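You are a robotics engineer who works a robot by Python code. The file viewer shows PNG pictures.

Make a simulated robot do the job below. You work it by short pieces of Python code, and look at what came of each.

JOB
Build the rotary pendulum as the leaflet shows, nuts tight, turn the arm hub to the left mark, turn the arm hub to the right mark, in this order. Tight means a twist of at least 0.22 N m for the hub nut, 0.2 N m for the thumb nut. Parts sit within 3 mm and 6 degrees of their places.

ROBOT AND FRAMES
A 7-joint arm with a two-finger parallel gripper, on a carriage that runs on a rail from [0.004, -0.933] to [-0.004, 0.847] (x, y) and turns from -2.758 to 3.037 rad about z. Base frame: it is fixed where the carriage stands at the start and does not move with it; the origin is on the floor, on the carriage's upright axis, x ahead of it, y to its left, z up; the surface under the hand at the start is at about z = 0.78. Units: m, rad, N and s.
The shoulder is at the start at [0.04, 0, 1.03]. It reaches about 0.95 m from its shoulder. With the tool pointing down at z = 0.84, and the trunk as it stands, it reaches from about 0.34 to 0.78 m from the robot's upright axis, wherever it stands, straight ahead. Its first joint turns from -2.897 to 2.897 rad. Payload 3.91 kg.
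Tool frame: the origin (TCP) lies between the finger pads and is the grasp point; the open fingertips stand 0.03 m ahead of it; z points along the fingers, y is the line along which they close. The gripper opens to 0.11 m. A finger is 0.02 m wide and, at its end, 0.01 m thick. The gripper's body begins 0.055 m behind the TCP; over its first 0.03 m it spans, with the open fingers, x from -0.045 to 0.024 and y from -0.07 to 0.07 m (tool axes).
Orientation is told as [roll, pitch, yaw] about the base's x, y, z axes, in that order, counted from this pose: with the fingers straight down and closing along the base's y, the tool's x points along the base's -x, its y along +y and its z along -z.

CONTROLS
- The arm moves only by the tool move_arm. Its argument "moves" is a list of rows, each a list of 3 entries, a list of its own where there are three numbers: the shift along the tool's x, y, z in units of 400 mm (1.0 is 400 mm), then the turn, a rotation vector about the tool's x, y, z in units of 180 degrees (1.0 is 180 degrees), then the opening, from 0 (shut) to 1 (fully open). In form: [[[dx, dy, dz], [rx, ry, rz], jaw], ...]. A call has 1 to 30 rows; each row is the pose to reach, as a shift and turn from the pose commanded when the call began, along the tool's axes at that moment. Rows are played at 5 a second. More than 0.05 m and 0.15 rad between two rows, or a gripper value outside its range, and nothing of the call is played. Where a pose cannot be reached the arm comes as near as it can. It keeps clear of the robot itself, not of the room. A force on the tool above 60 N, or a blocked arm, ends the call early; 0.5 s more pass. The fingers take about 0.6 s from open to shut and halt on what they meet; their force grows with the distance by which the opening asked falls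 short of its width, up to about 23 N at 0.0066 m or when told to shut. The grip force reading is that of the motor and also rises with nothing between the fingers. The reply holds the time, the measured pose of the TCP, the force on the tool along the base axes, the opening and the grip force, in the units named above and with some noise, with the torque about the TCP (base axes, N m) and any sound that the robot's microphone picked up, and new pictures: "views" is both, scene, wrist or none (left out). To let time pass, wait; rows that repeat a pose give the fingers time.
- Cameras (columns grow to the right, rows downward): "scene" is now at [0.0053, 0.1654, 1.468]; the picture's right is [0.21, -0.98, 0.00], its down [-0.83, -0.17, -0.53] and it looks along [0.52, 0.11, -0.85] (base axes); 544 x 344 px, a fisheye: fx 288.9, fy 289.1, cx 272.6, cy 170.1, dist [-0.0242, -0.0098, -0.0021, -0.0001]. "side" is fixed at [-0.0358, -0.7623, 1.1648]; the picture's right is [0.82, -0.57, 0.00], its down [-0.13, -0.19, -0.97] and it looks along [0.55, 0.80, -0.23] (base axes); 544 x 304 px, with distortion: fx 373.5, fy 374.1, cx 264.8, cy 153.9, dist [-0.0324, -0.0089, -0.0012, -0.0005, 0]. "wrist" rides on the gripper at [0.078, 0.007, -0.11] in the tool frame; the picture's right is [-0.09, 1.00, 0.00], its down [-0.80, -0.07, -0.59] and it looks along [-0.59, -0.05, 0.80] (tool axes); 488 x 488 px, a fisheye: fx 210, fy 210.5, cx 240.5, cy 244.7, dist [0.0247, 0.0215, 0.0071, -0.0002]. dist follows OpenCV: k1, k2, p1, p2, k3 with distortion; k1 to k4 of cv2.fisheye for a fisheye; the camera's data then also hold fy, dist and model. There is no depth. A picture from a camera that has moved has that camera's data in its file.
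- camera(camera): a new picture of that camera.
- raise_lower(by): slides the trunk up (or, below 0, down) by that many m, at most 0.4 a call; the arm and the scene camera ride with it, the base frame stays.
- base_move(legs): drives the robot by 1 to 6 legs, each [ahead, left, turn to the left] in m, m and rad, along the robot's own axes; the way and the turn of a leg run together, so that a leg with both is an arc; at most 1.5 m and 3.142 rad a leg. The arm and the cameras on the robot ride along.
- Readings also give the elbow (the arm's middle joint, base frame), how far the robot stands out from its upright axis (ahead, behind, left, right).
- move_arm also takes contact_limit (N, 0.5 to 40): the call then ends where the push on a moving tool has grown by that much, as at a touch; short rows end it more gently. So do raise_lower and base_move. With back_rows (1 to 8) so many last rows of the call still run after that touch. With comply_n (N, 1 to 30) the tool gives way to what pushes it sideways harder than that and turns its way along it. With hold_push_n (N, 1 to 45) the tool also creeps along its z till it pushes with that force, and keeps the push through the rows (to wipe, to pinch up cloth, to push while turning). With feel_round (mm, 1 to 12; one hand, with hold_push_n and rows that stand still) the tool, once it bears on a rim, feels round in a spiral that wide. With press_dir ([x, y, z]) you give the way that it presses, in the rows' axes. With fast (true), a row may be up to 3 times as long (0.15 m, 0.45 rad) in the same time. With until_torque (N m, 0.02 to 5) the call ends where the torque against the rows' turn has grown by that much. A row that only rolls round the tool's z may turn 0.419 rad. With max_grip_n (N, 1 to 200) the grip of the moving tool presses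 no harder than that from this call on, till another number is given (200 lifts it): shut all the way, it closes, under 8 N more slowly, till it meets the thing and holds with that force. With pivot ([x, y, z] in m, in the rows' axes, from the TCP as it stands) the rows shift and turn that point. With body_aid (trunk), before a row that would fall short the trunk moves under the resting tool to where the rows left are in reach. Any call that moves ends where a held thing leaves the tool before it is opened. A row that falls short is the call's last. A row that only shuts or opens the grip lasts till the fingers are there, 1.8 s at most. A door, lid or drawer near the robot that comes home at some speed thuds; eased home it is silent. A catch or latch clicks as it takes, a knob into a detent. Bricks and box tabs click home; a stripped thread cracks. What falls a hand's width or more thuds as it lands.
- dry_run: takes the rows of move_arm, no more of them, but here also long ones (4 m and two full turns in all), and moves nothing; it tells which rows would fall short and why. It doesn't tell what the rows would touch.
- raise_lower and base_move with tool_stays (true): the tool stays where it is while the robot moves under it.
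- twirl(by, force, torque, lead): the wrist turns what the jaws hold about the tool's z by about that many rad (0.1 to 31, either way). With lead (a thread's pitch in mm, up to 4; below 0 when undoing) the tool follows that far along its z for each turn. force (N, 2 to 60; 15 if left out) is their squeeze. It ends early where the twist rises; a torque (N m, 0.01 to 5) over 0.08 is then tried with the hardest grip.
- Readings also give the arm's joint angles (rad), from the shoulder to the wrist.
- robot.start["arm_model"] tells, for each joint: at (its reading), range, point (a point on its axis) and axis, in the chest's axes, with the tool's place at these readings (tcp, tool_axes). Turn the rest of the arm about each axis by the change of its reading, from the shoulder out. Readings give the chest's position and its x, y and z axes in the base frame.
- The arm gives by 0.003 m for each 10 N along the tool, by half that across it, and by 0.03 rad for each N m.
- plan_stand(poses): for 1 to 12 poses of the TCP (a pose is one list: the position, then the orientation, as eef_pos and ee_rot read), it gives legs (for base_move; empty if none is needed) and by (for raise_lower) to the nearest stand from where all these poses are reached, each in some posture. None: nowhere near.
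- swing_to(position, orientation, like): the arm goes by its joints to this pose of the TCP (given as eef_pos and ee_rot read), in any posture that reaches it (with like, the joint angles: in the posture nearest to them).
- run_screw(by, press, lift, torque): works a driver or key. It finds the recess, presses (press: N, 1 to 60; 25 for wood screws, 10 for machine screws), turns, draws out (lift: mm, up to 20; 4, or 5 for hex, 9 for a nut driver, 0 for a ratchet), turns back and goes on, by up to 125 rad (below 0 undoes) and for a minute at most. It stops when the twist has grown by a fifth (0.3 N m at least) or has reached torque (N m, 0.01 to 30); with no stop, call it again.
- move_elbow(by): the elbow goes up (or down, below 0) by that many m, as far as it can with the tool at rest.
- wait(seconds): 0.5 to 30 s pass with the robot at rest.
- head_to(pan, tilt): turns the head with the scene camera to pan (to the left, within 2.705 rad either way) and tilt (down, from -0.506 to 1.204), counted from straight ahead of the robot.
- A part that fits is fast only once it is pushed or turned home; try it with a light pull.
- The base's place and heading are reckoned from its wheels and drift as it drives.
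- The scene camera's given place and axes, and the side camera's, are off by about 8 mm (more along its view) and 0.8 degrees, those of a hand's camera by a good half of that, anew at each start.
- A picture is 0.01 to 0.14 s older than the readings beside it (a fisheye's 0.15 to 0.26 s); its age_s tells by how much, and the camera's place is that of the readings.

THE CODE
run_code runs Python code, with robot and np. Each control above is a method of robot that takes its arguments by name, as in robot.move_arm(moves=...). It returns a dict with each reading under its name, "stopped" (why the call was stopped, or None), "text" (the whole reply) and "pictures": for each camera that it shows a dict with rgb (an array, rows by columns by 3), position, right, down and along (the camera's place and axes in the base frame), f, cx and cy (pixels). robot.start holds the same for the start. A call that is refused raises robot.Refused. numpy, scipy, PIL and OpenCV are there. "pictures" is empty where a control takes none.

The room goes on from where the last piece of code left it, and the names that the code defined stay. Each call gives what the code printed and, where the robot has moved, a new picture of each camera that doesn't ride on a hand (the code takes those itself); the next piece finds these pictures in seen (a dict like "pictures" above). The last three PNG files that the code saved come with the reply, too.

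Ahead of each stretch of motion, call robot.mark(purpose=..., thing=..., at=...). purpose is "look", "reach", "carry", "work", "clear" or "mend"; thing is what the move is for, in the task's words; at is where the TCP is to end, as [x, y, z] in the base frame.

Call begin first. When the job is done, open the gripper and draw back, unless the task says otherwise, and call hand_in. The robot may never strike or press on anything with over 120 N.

Request:
begin()

```text
The code runs in /workdir/runs/start0.
time: 0.0
eef_pos: [0.4828, 0.1046, 1.2401]
ee_rot: [0.001, 0.0, 0.002]
wrist_force: [-0.3, 0.2, 0.8]
wrist_torque: [-0.03, 0.0, -0.01]
width: 0.1097
grasp_force: 0.0
joint angles: [-0.129, 0.159, 0.12, 1.389, -0.019, 1.595, 0.248]
elbow: [0.1348, 0.0198, 1.3992]
trunk travel left (down, up): [-0.475, 0.115]
robot x, y, heading: [0.0001, -0.0015, 0.0]
stands out: [0.531, 0.209, 1.058, 1.143]
chest position: [0.0, -0.0009, 1.0303]
chest axes: [[1.0, 0.0, 0.0], [0.0, 1.0, 0.0], [0.0, 0.0, 1.0]]
head pan, tilt: [0.208, 1.012]
at 0 s; pictures: scene, side
```

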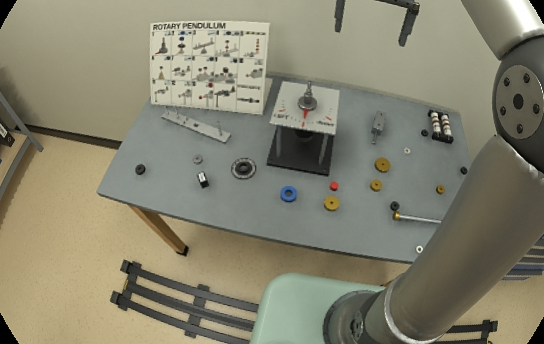

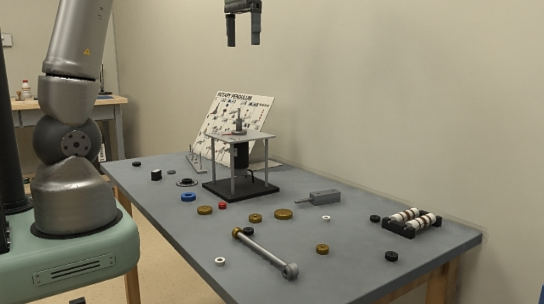

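```python
import numpy as np, cv2, os
from PIL import Image
print(robot.start.keys())
print({k:v for k,v in robot.start.items() if k not in('pictures','text')})
for k,p in robot.start['pictures'].items():
    print(k,{a:b for a,b in p.items() if a!='rgb'})
r=robot.camera(camera='wrist')
print(r['text'])
p=r['pictures']['wrist']
print({a:b for a,b in p.items() if a!='rgb'})
def save(name,img,scale=1,box=None):
    im=Image.fromarray(np.asarray(img).astype(np.uint8))
    if box is not None: im=im.crop(box)
    if scale!=1: im=im.resize((int(im.width*scale),int(im.height*scale)),Image.LANCZOS)
    im.save(name)
save('w0.png',p['rgb'],2)
s=robot.start['pictures']['scene']['rgb']
save('s0.png',s,3)
save('s0l.png',s,8,(140,10,290,125))
print(os.getcwd())
```

```text
dict_keys(['stopped', 'text', 'time', 'eef_pos', 'ee_rot', 'wrist_force', 'wrist_torque', 'width', 'grasp_force', 'joint angles', 'elbow', 'trunk travel left (down, up)', 'robot x, y, heading', 'stands out', 'chest position', 'chest axes', 'head pan, tilt', 'pictures', 'arm_model'])
{'stopped': None, 'time': 0.0, 'eef_pos': [0.4828, 0.1046, 1.2401], 'ee_rot': [0.001, 0.0, 0.002], 'wrist_force': [-0.3, 0.2, 0.8], 'wrist_torque': [-0.03, 0.0, -0.01], 'width': 0.1097, 'grasp_force': 0.0, 'joint angles': [-0.129, 0.159, 0.12, 1.389, -0.019, 1.595, 0.248], 'elbow': [0.1348, 0.0198, 1.3992], 'trunk travel left (down, up)': [-0.475, 0.115], 'robot x, y, heading': [0.0001, -0.0015, 0.0], 'stands out': [0.531, 0.209, 1.058, 1.143], 'chest position': [0.0, -0.0009, 1.0303], 'chest axes': [[1.0, 0.0, 0.0], [0.0, 1.0, 0.0], [0.0, 0.0, 1.0]], 'head pan, tilt': [0.208, 1.012], 'arm_model': {'at': [-0.13003, 0.1583, 0.12008, 1.38876, -0.01885, 1.59558, 0.24801], 'range': [[-2.86234, 2.86234], [-1.46608, 2.05949], [-2.56563, 2.56563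], [0.03491, 2.56563], [-2.86234, 2.86234], [-2.00713, 2.00713], [-3.00197, 3.00197]], 'point': [[0.04, 0.0, -0.16], [0.04, 0.0, 0.0], [0.0578, 0.0023, 0.1126], [0.1355, 0.0171, 0.3693], [0.2464, 0.0444, 0.41], [0.4837, 0.1045, 0.4161], [0.4837, 0.1045, 0.3461]], 'axis': [[0.0, 0.0, -1.0], [-0.1296, 0.9916, 0.0], [0.1562, 0.0204, 0.9875], [-0.246, 0.9691, 0.0189], [0.9691, 0.2455, 0.0249], [-0.2456, 0.9694, 0.0], [0.0001, 0.0001, -1.0]], 'slides': [False, False, False, False, False, False, False], 'tcp': [0.4837, 0.1045, 0.2111], 'tool_axes': [[-1.0, -0.0001, -0.0001], [-0.0001, 1.0, 0.0001], [0.0001, 0.0001, -1.0]]}}
scene {'position': array([0.0053, 0.1654, 1.468 ]), 'right': array([ 0.2062, -0.9785,  0.    ]), 'down': array([-0.83  , -0.1749, -0.5297]), 'along': array([ 0.5183,  0.1092, -0.8482]), 'f': 288.9, 'cx': 272.6, 'cy': 170.1, 'fy': 289.1, 'dist': array([-0.0242, -0.0098, -0.0021, -0.0001]), 'model': 'fisheye', 'age_s': 0.184}
wrist {'position': array([0.4053, 0.1113, 1.3505]), 'right': array([0.0885, 0.996 , 0.0013]), 'down': array([ 0.8004, -0.0719,  0.5951]), 'along': array([ 0.5928, -0.0517, -0.8037]), 'f': 210.0, 'cx': 240.5, 'cy': 244.7, 'fy': 210.5, 'dist': array([ 0.0247,  0.0215,  0.0071, -0.0002]), 'model': 'fisheye', 'age_s': 0.193}
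side {'position': array([-0.0358, -0.7623,  1.1648]), 'right': array([ 0.8248, -0.5655,  0.    ]), 'down': array([-0.1301, -0.1897, -0.9732]), 'along': array([ 0.5503,  0.8027, -0.2301]), 'f': 373.5, 'cx': 264.8, 'cy': 153.9, 'fy': 374.1, 'dist': array([-0.0324, -0.0089, -0.0012, -0.0005,  0.    ]), 'model': 'radial', 'age_s': 0.02}
taken
{'position': array([0.4053, 0.1113, 1.3505]), 'right': array([0.0885, 0.996 , 0.0013]), 'down': array([ 0.8004, -0.0719,  0.5951]), 'along': array([ 0.5928, -0.0517, -0.8037]), 'f': 210.0, 'cx': 240.5, 'cy': 244.7, 'fy': 210.5, 'dist': array([ 0.0247,  0.0215,  0.0071, -0.0002]), 'model': 'fisheye', 'age_s': 0.193}
/workdir/runs/start0
at 0 s; pictures: w0.png, s0.png, s0l.png
```

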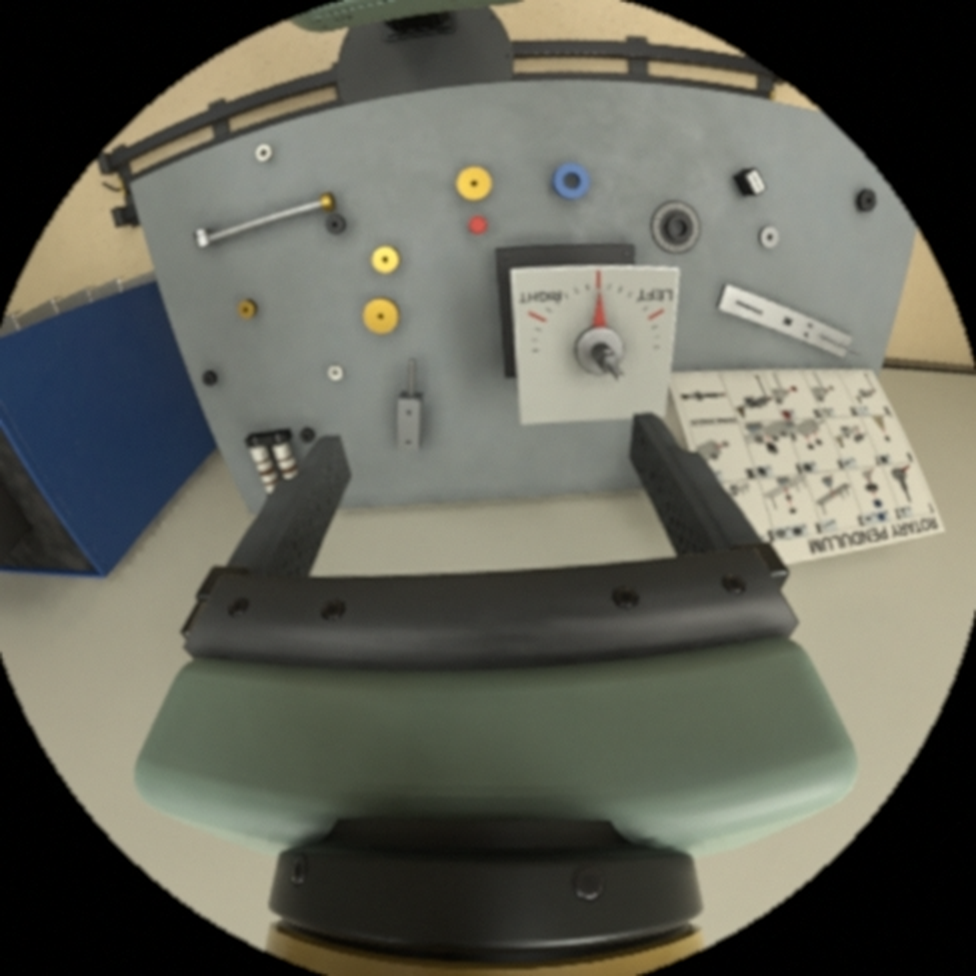

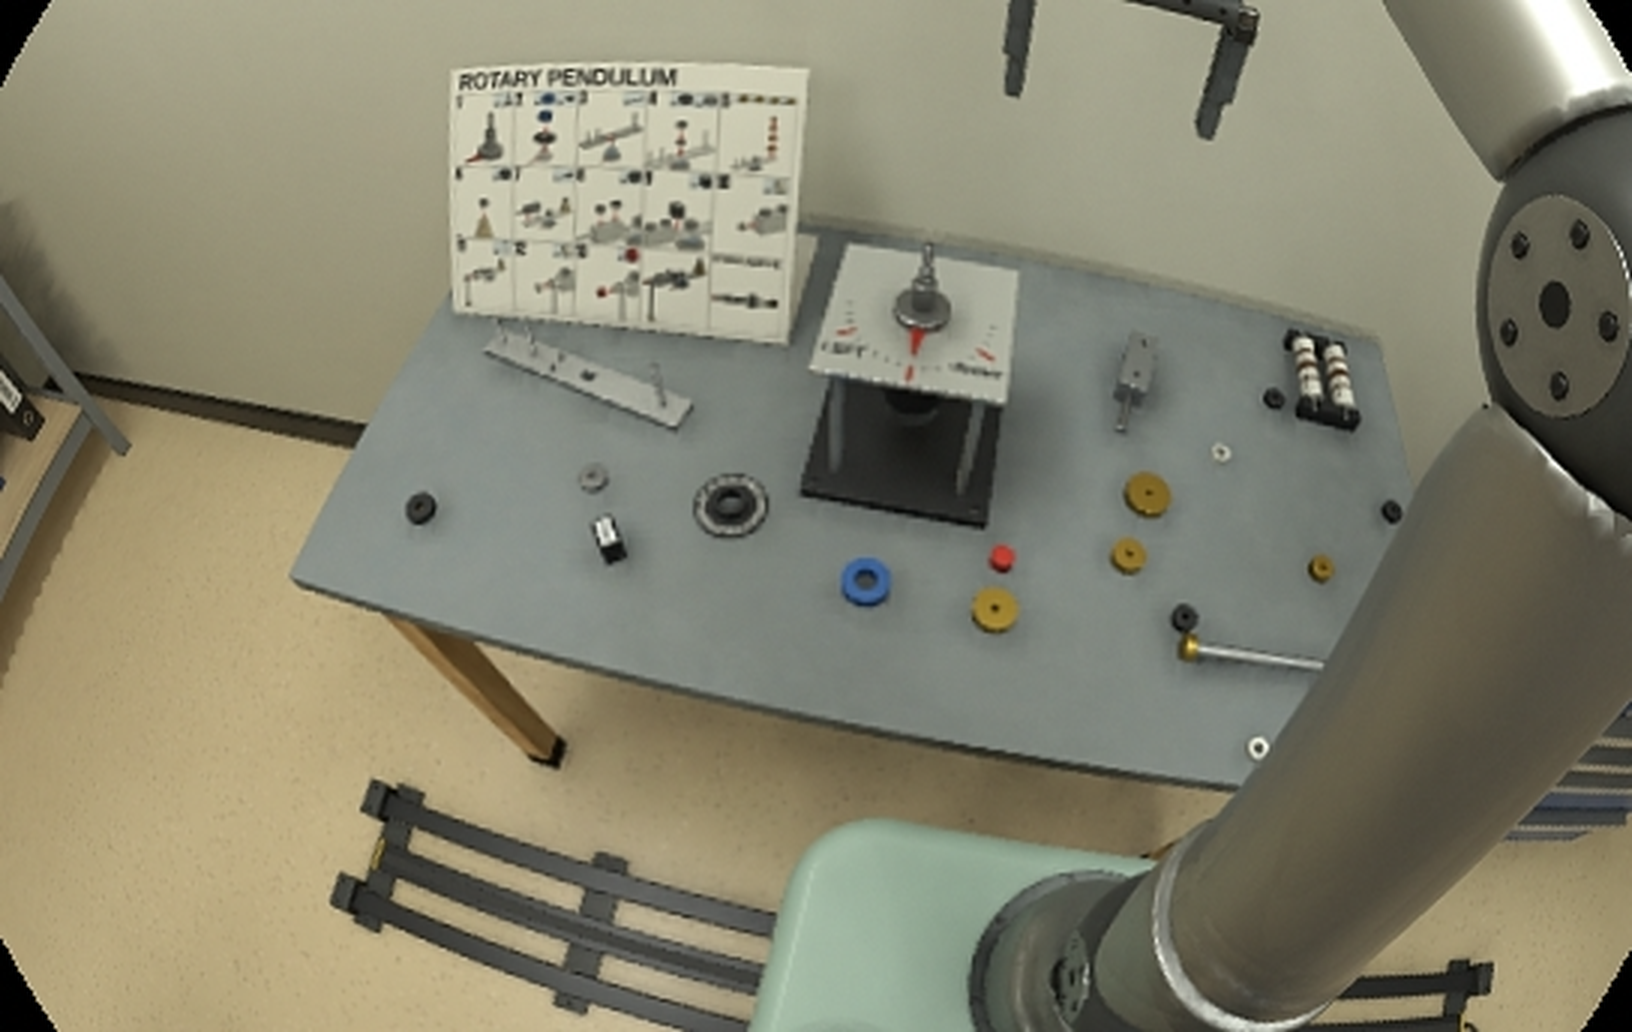

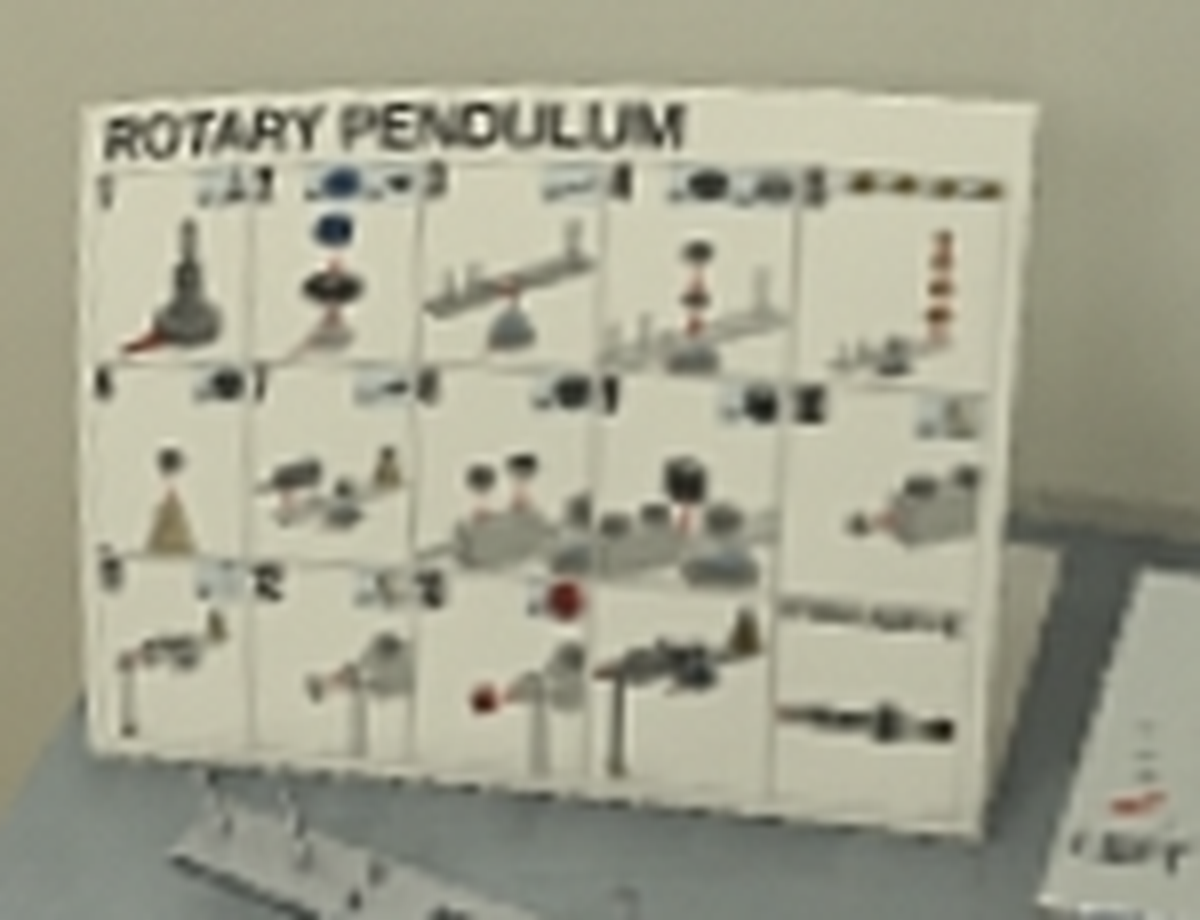

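```python
from scipy.spatial.transform import Rotation as Rot
import time
def ray(p,u,v):
    x=(u-p['cx'])/p['f']; y=(v-p['cy'])/p['fy']
    d=np.asarray(p['dist'],float)
    if p['model']=='fisheye':
        rd=np.hypot(x,y); th=rd
        for _ in range(30):
            f=th*(1+d[0]*th**2+d[1]*th**4+d[2]*th**6+d[3]*th**8)-rd
            fp=1+3*d[0]*th**2+5*d[1]*th**4+7*d[2]*th**6+9*d[3]*th**8
            th-=f/fp
        s=np.sin(th)/max(rd,1e-9)
        c=np.array([x*s,y*s,np.cos(th)])
    else:
        K=np.array([[p['f'],0,p['cx']],[0,p['fy'],p['cy']],[0,0,1]])
        q=cv2.undistortPoints(np.array([[[u,v]]],float),K,d)[0,0]
        c=np.array([q[0],q[1],1.]); c/=np.linalg.norm(c)
    w=c[0]*p['right']+c[1]*p['down']+c[2]*p['along']
    return w/np.linalg.norm(w)
def proj(p,X):
    X=np.asarray(X,float); D=X-p['position']
    x=D@p['right']; y=D@p['down']; z=D@p['along']
    d=np.asarray(p['dist'],float)
    if p['model']=='fisheye':
        r=np.hypot(x,y); th=np.arctan2(r,z)
        td=th*(1+d[0]*th**2+d[1]*th**4+d[2]*th**6+d[3]*th**8)
        s=td/np.maximum(r,1e-12)
        return np.stack([p['cx']+p['f']*x*s,p['cy']+p['fy']*y*s],-1)
    a=x/z;b=y/z;r2=a*a+b*b
    k=1+d[0]*r2+d[1]*r2*r2+d[4]*r2**3
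    aa=a*k+2*d[2]*a*b+d[3]*(r2+2*a*a); bb=b*k+d[2]*(r2+2*b*b)+2*d[3]*a*b
    return np.stack([p['cx']+p['f']*aa,p['cy']+p['fy']*bb],-1)
def onz(p,u,v,z):
    d=ray(p,u,v); t=(z-p['position'][2])/d[2]; return p['position']+t*d
def tri(obs):
    A=np.zeros((3,3));b=np.zeros(3)
    for p,u,v in obs:
        d=ray(p,u,v);M=np.eye(3)-np.outer(d,d);A+=M;b+=M@p['position']
    X=np.linalg.solve(A,b)
    res=[np.linalg.norm((np.eye(3)-np.outer(ray(p,u,v),ray(p,u,v)))@(X-p['position'])) for p,u,v in obs]
    return X,np.round(res,4)
def shot(cam,n=4):
    acc=None
    for i in range(n):
        p=robot.camera(camera=cam)['pictures'][cam]
        acc=p['rgb'].astype(float) if acc is None else acc+p['rgb']
    p=dict(p); p['rgb']=(acc/n); return p
def plane_view(p,o,ex,ey,w,h,res):
    # o: centre; ex: picture right, ey: picture down
    W=int(round(w/res));H=int(round(h/res))
    gx,gy=np.meshgrid((np.arange(W)-W/2)*res,(np.arange(H)-H/2)*res)
    X=np.asarray(o)+gx[...,None]*np.asarray(ex)+gy[...,None]*np.asarray(ey)
    uv=proj(p,X).astype(np.float32)
    return np.clip(cv2.remap(np.asarray(p['rgb'],np.float32),uv[...,0],uv[...,1],cv2.INTER_CUBIC),0,255)
t0=time.time()
S0=shot('scene',8);D0=shot('side',8);W0=shot('wrist',8)
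print(time.time()-t0)
save('d0.png',D0['rgb'],5,(120,80,490,304))
save('w0.png',W0['rgb'],4,(60,50,470,290))
for n,(a,b) in dict(TL=((150.5,23),(470,265)),TR=((269.5,23),(385,283)),BL=((151,104),(437,185)),BR=((263,114),(335,187))).items():
    print(n,tri([(S0,*a),(W0,*b)]))
print('blue',tri([(S0,866/3,580/3),(W0,571/2,181/2),(D0,188,195)]))
print('red',tri([(S0,1002/3,557/3),(W0,478/2,225/2),(D0,222,204)]))
print('shaft top',tri([(S0,929/3,244/3),(W0,619/2,376/2),(D0,238,109)]))
```

```text
8.418330430984497
TL (array([0.73069208, 0.72564885, 1.06667418]), array([0.0116, 0.0116]))
TR (array([0.62729404, 0.309292  , 1.1445014 ]), array([0.0228, 0.0228]))
BL (array([0.59003167, 0.72663417, 0.82740845]), array([0.0191, 0.0191]))
BR (array([0.60644356, 0.33692728, 0.82384996]), array([0.0206, 0.0206]))
blue (array([0.3604384 , 0.20977814, 0.79851634]), array([0.0153, 0.0146, 0.0012]))
red (array([0.40907389, 0.09364051, 0.79614661]), array([0.0157, 0.0149, 0.0021]))
shaft top (array([0.52632671, 0.19879512, 1.03956523]), array([0.0128, 0.0131, 0.0005]))
at 0 s; pictures: d0.png, w0.png
```

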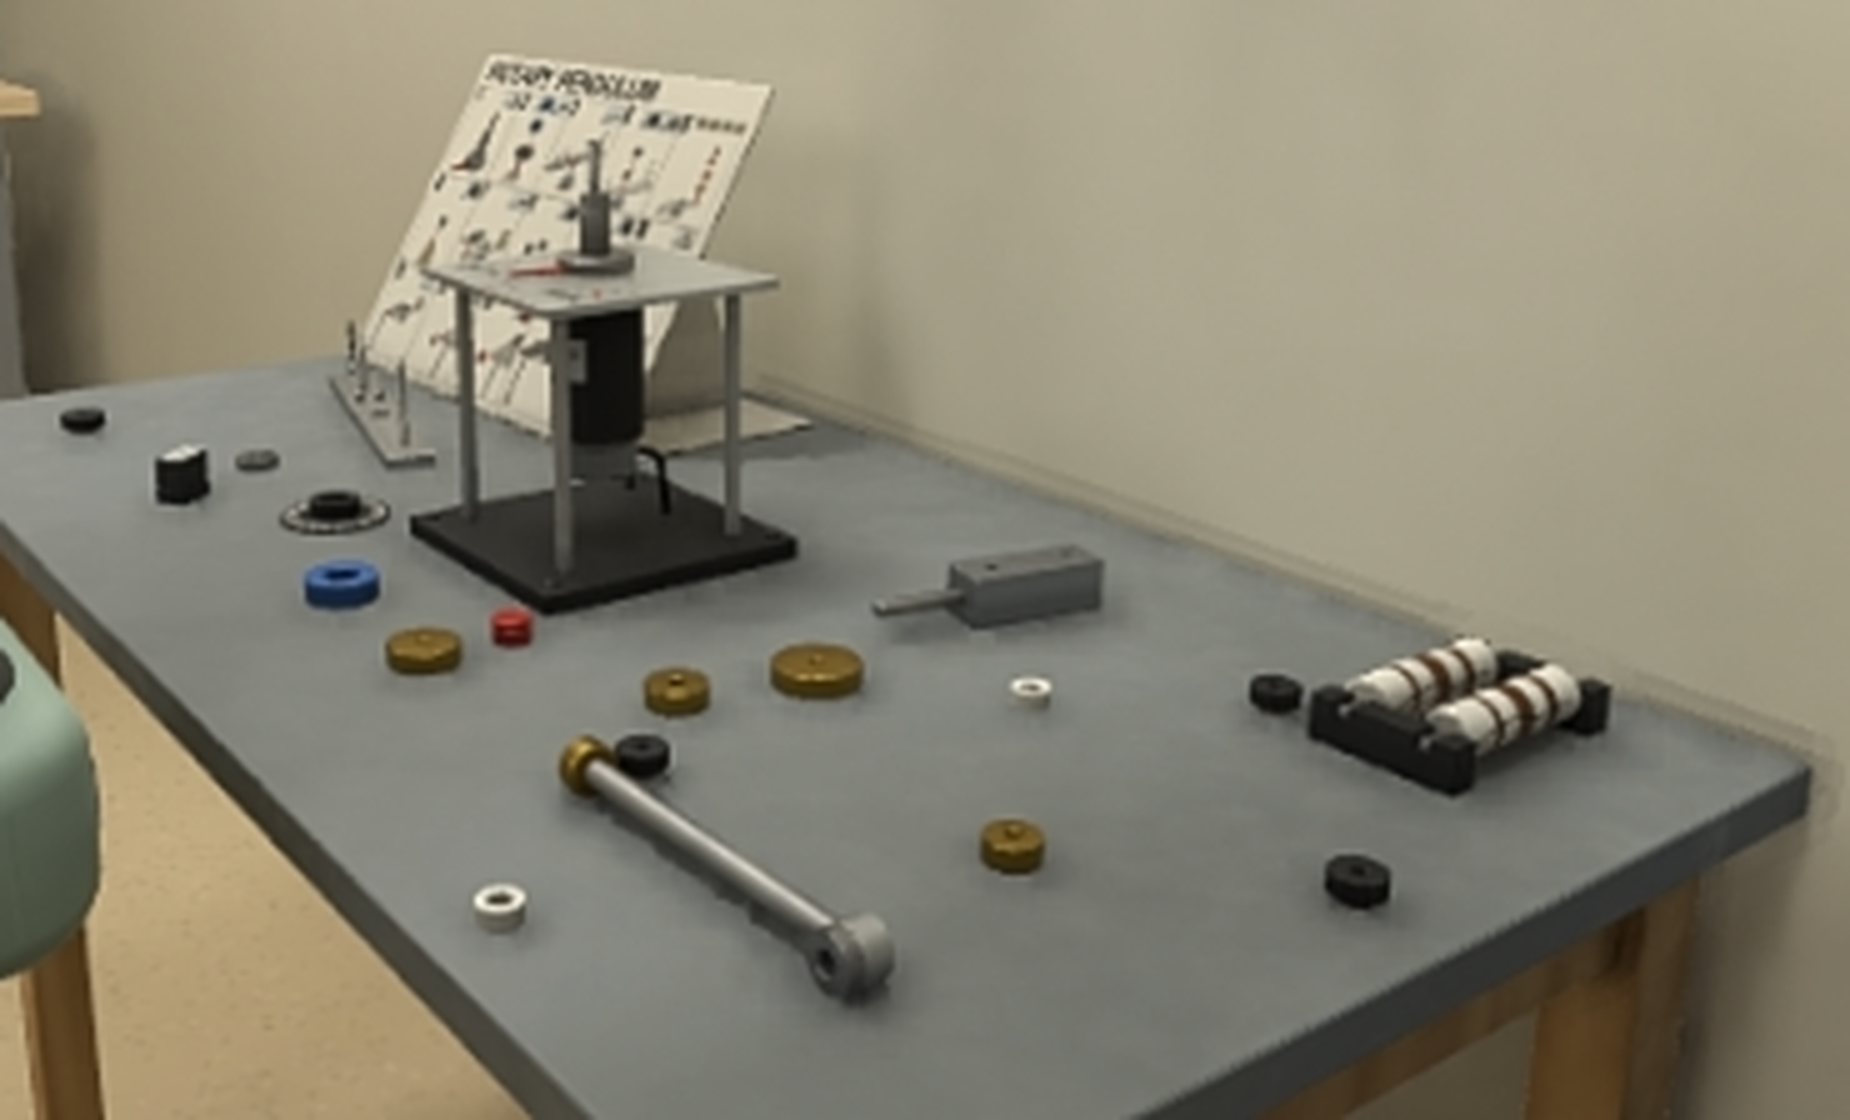

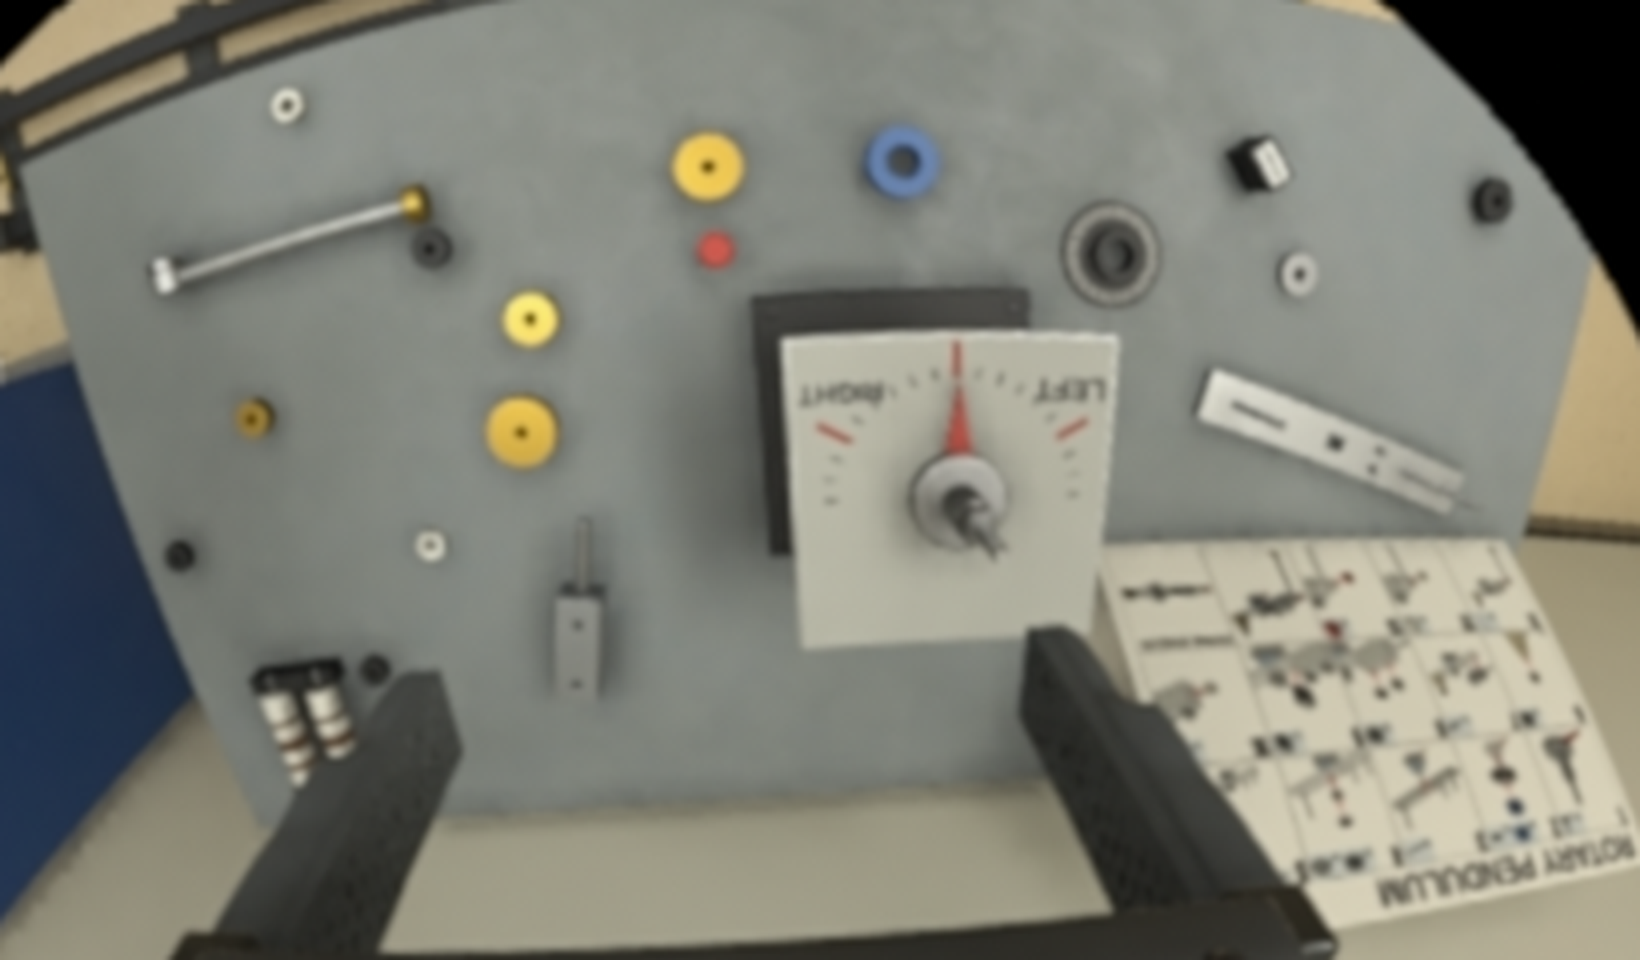

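```python
R0=np.diag([-1.,1.,-1.])
def rpy2R(e): return Rot.from_euler('xyz',e).as_matrix()@R0
def R2rpy(R): return Rot.from_matrix(R@R0.T).as_euler('xyz')
for i in range(4):
    r=robot.camera(camera='wrist'); p=r['pictures']['wrist']
    print([k for k in r.keys()], p['position'],p['along'],p['right'])
pts={ # scene(3x), wrist (4x crop 60,50), side (5x crop 120,80)
'blue':((866,579),(903,160),(342,574)),
'red':((1002,554),(716,250),(512,617)),
'w2':((995,608),(708,166),(424,639)),
'w3':((1128,553),(530,319),(677,681)),
'w1':((1148,492),(521,432),(817,660)),
'w4':((1322,567),(252,419),(1013,832)),
'sp1':((1221,452),(430,545),(1031,686)),
'sp2':((1258,747),(286,104),(500,898)),
'nA':((1184,615),(430,247),(642,745)),
'nB':((1274,396),(374,669),(1276,683)),
'nC':((1392,510),(179,555),(1358,871)),
'hubnut':((420,505),(1493,200),(83,414)),
'washer':((593,476),(1299,273),(257,457)),
'disc':((731,498),(1114,255),(335,499)),
'shaft':((929,244),(1000,553),(594,143)),
}
def S(a): return ((a[0]+.5)/3-.5,(a[1]+.5)/3-.5)
def Wc(a): return ((a[0]+.5)/4-.5+60,(a[1]+.5)/4-.5+50)
def Dc(a): return ((a[0]+.5)/5-.5+120,(a[1]+.5)/5-.5+80)
for n,(a,b,c) in pts.items():
    print(n,np.round(onz(S0,*S(a),0.793),3),np.round(onz(W0,*Wc(b),0.793),3),np.round(onz(D0,*Dc(c),0.793),3),tri([(W0,*Wc(b)),(D0,*Dc(c))]))
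```

```text
['stopped', 'text', 'taken', 'pictures'] [0.4053 0.1113 1.3505] [ 0.5928 -0.0517 -0.8037] [0.0885 0.996  0.0013]
['stopped', 'text', 'taken', 'pictures'] [0.4053 0.1113 1.3505] [ 0.5928 -0.0517 -0.8037] [0.0885 0.996  0.0013]
['stopped', 'text', 'taken', 'pictures'] [0.4053 0.1113 1.3505] [ 0.5928 -0.0517 -0.8037] [0.0885 0.996  0.0013]
['stopped', 'text', 'taken', 'pictures'] [0.4053 0.1113 1.3505] [ 0.5928 -0.0517 -0.8037] [0.0885 0.996  0.0013]
blue [0.358 0.197 0.793] [0.363 0.225 0.793] [0.37  0.233 0.793] (array([0.36455649, 0.22316212, 0.7970224 ]), array([0.0013, 0.0013]))
red [0.407 0.081 0.793] [0.414 0.107 0.793] [0.42  0.113 0.793] (array([0.41476186, 0.10607935, 0.79606534]), array([0.0013, 0.0013]))
w2 [0.352 0.081 0.793] [0.361 0.107 0.793] [0.365 0.11  0.793] (array([0.36187237, 0.1062258 , 0.79486636]), array([0.001, 0.001]))
w3 [ 0.432 -0.04   0.793] [ 0.443 -0.015  0.793] [ 0.446 -0.015  0.793] (array([ 0.4440354 , -0.01563728,  0.79317959]), array([0.0015, 0.0015]))
w1 [ 0.506 -0.06   0.793] [ 0.517 -0.034  0.793] [ 0.522 -0.033  0.793] (array([ 0.51841478, -0.03465192,  0.79354573]), array([0.002, 0.002]))
w4 [ 0.458 -0.257  0.793] [ 0.471 -0.229  0.793] [ 0.474 -0.234  0.793] (array([ 0.4730699 , -0.23170284,  0.79115552]), array([0.0027, 0.0027]))
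sp1 [ 0.576 -0.145  0.793] [ 0.588 -0.117  0.793] [ 0.59  -0.123  0.793] (array([ 0.59077892, -0.11904036,  0.7905119 ]), array([0.0022, 0.0022]))
sp2 [ 0.259 -0.175  0.793] [ 0.271 -0.15   0.793] [ 0.268 -0.16   0.793] (array([ 0.27089955, -0.15257946,  0.78853097]), array([0.0014, 0.0014]))
nA [ 0.377 -0.097  0.793] [ 0.385 -0.072  0.793] [ 0.391 -0.071  0.793] (array([ 0.38672406, -0.07251287,  0.79426298]), array([0.0023, 0.0023]))
nB [ 0.675 -0.222  0.793] [ 0.682 -0.191  0.793] [ 0.695 -0.191  0.793] (array([ 0.68609263, -0.19416348,  0.79366907]), array([0.0042, 0.0042]))
nC [ 0.55  -0.365  0.793] [ 0.559 -0.332  0.793] [ 0.566 -0.34   0.793] (array([ 0.56352663, -0.33776082,  0.79023111]), array([0.0044, 0.0044]))
hubnut [0.343 0.644 0.793] [0.343 0.682 0.793] [0.351 0.701 0.793] (array([0.34353224, 0.67483193, 0.79974617]), array([0., 0.]))
washer [0.412 0.474 0.793] [0.419 0.509 0.793] [0.42  0.505 0.793] (array([0.42044361, 0.50916051, 0.79210307]), array([0.0011, 0.0011]))
disc [0.415 0.335 0.793] [0.42  0.364 0.793] [0.426 0.376 0.793] (array([0.41977281, 0.36150185, 0.79792716]), array([0.0003, 0.0003]))
shaft [0.814 0.201 0.793] [0.631 0.292 0.793] [1.662 2.133 0.793] (array([0.53323886, 0.21149001, 1.03948491]), array([0.0019, 0.0019]))
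at 0 s; pictures: none, as the robot has not moved
```

```python
from scipy.spatial.transform import Slerp
from scipy.interpolate import CubicSpline, PchipInterpolator
np.set_printoptions(precision=4,suppress=True,linewidth=160)
class St: pass
st=St()
st.p=np.array([0.4837,0.1045,1.2411]); st.R=R0.copy(); st.jaw=1.0; st.last=robot.start
LOG=[]
def Rz(a): return Rot.from_euler('z',a).as_matrix()
def ori(yaw=0,pitch=0,roll=0): return rpy2R(np.radians([roll,pitch,yaw]))
def meas(r=None):
    r=r or st.last
    return np.array(r['eef_pos']),rpy2R(r['ee_rot'])
def torows(poses):
    return [[list(map(float,st.R.T@(p-st.p)/0.4)),list(map(float,Rot.from_matrix(st.R.T@R).as_rotvec()/np.pi)),float(np.clip(j,0,1))] for p,R,j in poses]
def plan(wps,vmax=0.045,wmax=0.135,blend=0.04,ease=True):
    # wps: list of (p,R,jaw) ; None keeps the value. Rounded corners, eased ends.
    P=[st.p];Rs=[st.R];J=[st.jaw]
    for w in wps:
        P.append(P[-1] if w[0] is None else np.array(w[0],float)); Rs.append(Rs[-1] if w[1] is None else w[1]); J.append(J[-1] if w[2] is None else w[2])
    P=np.array(P); RR=Rot.from_matrix(np.array(Rs))
    L=[max(np.linalg.norm(P[i+1]-P[i])/vmax,(RR[i].inv()*RR[i+1]).magnitude()/wmax,1e-3) for i in range(len(P)-1)]
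    T=np.r_[0,np.cumsum(L)]; sl=Slerp(T,RR)
    def lin(t): return np.array([np.interp(t,T,P[:,k]) for k in range(3)])
    def pos(t):
        for i in range(1,len(P)-1):
            da=np.linalg.norm(P[i]-P[i-1]);db=np.linalg.norm(P[i+1]-P[i])
            if da<1e-6 or db<1e-6: continue
            a=min(blend/da,0.5)*L[i-1]; b=min(blend/db,0.5)*L[i]
            if T[i]-a<t<T[i]+b:
                u=0.5*(t-T[i]+a)/a if t<T[i] else 0.5+0.5*(t-T[i])/b
                return (1-u)**2*lin(T[i]-a)+2*u*(1-u)*P[i]+u*u*lin(T[i]+b)
        return lin(t)
    tot=T[-1]
    for n in range(1,200):
        w=np.ones(n)
        if ease and n>=3: w[0]=0.6; w[-1]=0.4
        if ease and n>=6: w[-2]=0.75
        if tot/w.sum()<=1.0: break
    ts=np.minimum(np.cumsum(w)/w.sum()*tot,tot)
    return [(pos(t),sl(t).as_matrix(),float(np.interp(t,T,J))) for t in ts]
def show(r):
    print('t',r['time'],'pos',r['eef_pos'],'rpy',np.round(np.degrees(r['ee_rot']),2),'F',r['wrist_force'],'T',r['wrist_torque'],'w',r['width'],'g',r['grasp_force'],'| stopped:',r['stopped'])
    known=('time:','eef_pos','ee_rot','wrist_force:','wrist_torque:','width','grasp_force','joint angles','elbow','trunk travel','robot x, y','stands out','chest ','head pan')
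    ex=[l for l in r['text'].split('\n') if not l.startswith(known)]
    if ex: print('   ',ex)
def sync(r):
    st.last=r; st.p,st.R=meas(r)
def play(poses,quiet=False,**kw):
    r=None
    while poses:
        ch,poses=poses[:30],poses[30:]
        r=robot.move_arm(moves=torows(ch),**kw); st.last=r; LOG.append(r['text'])
        st.jaw=ch[-1][2]
        if r['stopped'] or 'hold_push_n' in kw or 'comply_n' in kw:
            sync(r)
            if r['stopped']: break
        else: st.p,st.R=np.array(ch[-1][0]),ch[-1][1]
    if not quiet:
        show(r); p,R=meas(r); print('    meas-cmd mm',np.round((p-st.p)*1000,2),'deg',np.round(np.degrees(Rot.from_matrix(R@st.R.T).as_rotvec()),2),'q',r['joint angles'])
    return r
def go(*wps,vmax=0.045,wmax=0.135,blend=0.04,ease=True,**kw): return play(plan(wps,vmax,wmax,blend,ease),**kw)
def dry(*wps):
    r=robot.dry_run(moves=torows([(np.array(p,float),R,j) for p,R,j in wps])); print(r['text'])
def W2(a): return ((a[0]+.5)/2-.5,(a[1]+.5)/2-.5)
print(tri([(W0,*W2((943,530))),(D0,*Dc((490,55)))]),tri([(W0,*W2((876,370))),(D0,*Dc((355,360)))]))
print(onz(W0,*W2((669,373)),0.785),onz(W0,*W2((876,370)),0.785))
Rl=ori(0,-62)
dry(([0.59,0.54,1.05],Rl,1))
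print(robot.plan_stand(poses=[[0.343,0.68,0.815,0,0,0],[0.27,-0.15,0.815,0,0,0],[0.686,-0.194,0.815,0,0,0],[0.53,0.21,1.1,0,0,0]])['text'])
```

```text
(array([0.7647, 0.7895, 1.053 ]), array([0.0007, 0.0007])) (array([0.6235, 0.8114, 0.7813]), array([0.0051, 0.0051]))
[0.6313 0.3734 0.785 ] [0.6179 0.8102 0.785 ]
every row is in reach
legs: [[-0.0004, 0.0797, 0.0]]
by: 0.0
at 0 s; pictures: scene, side
```

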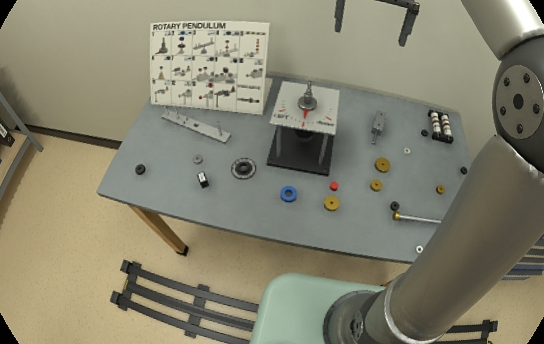

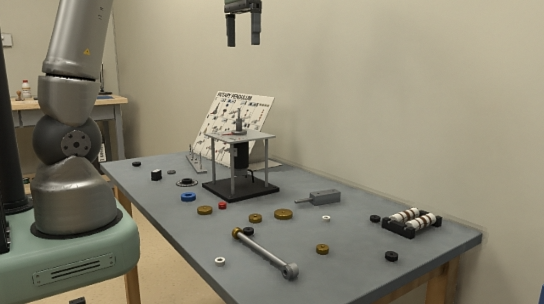

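```python
dry(([0.645,0.58,1.035],Rl,1))
robot.mark(purpose='look',thing='leaflet',at=[0.645,0.58,1.035])
r=go(([0.56,0.38,1.17],ori(0,-35),None),([0.645,0.58,1.035],Rl,None),blend=0.15)
def wshot(n=4):
    p=shot('wrist',n); p['tcp'],p['R']=meas(); p['w']=st.last['width']; p['cmd']=(st.p.copy(),st.R.copy()); return p
W0['tcp'],W0['R']=meas(robot.start)
W1=wshot(8)
save('w1.png',np.rot90(W1['rgb'],2),3)
```

```text
every row is in reach
t 3.3 pos [0.643, 0.5816, 1.0355] rpy [  0.29 -61.65   0.  ] F [-0.1, 0.0, -0.1] T [0.0, -0.01, 0.0] w 0.1097 g 0.0 | stopped: None
    ["joints allow a turn about the tool's z of: [1.571, -4.363]"]
    meas-cmd mm [-2.   1.6  0.5] deg [0.14 0.35 0.25] q [-0.967, 1.121, -0.08, 0.639, -1.014, 0.906, 1.419]
at 3 s; pictures: scene, side, w1.png
```

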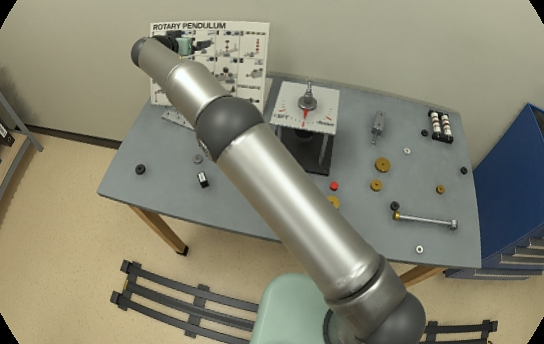

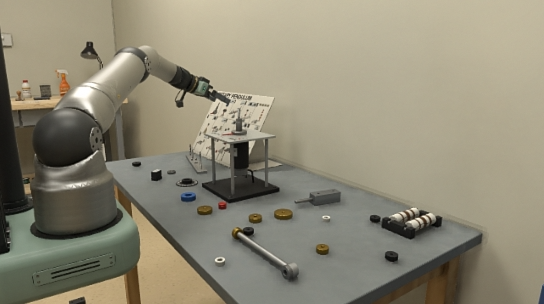

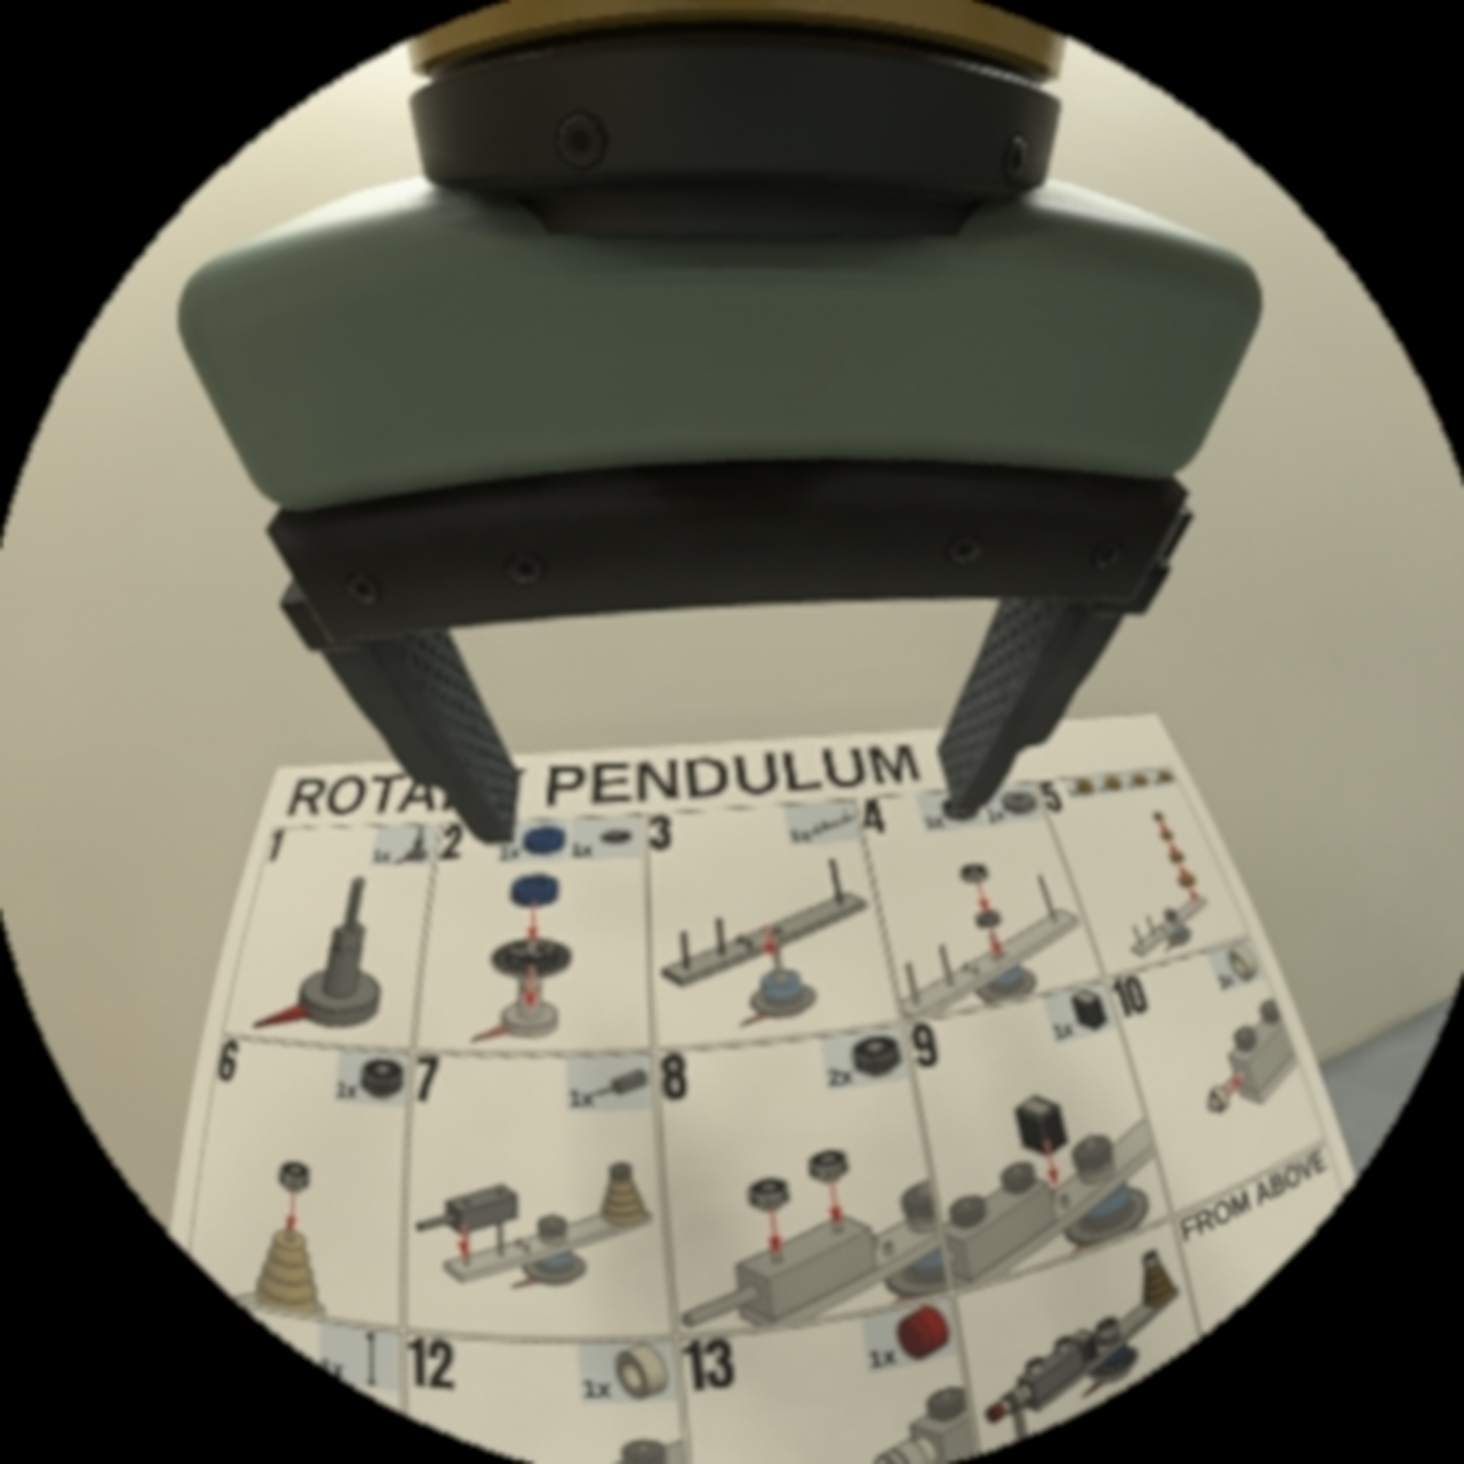

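```python
o=np.array([0.695,0.59,0.92]); ex=np.array([-0.03,-1,0.]); ex/=np.linalg.norm(ex); ey=np.array([-0.46,0.014,-0.888]); ey/=np.linalg.norm(ey)
def sharpen(im,s=3,a=1.0):
    im=np.asarray(im,np.float32); return np.clip(im+a*(im-cv2.GaussianBlur(im,(0,0),s)),0,255)
v=plane_view(W1,o,ex,ey,0.48,0.36,0.00025)
save('l1.png',sharpen(v,6,0.9))
```

```text
at 3 s; pictures: l1.png
```

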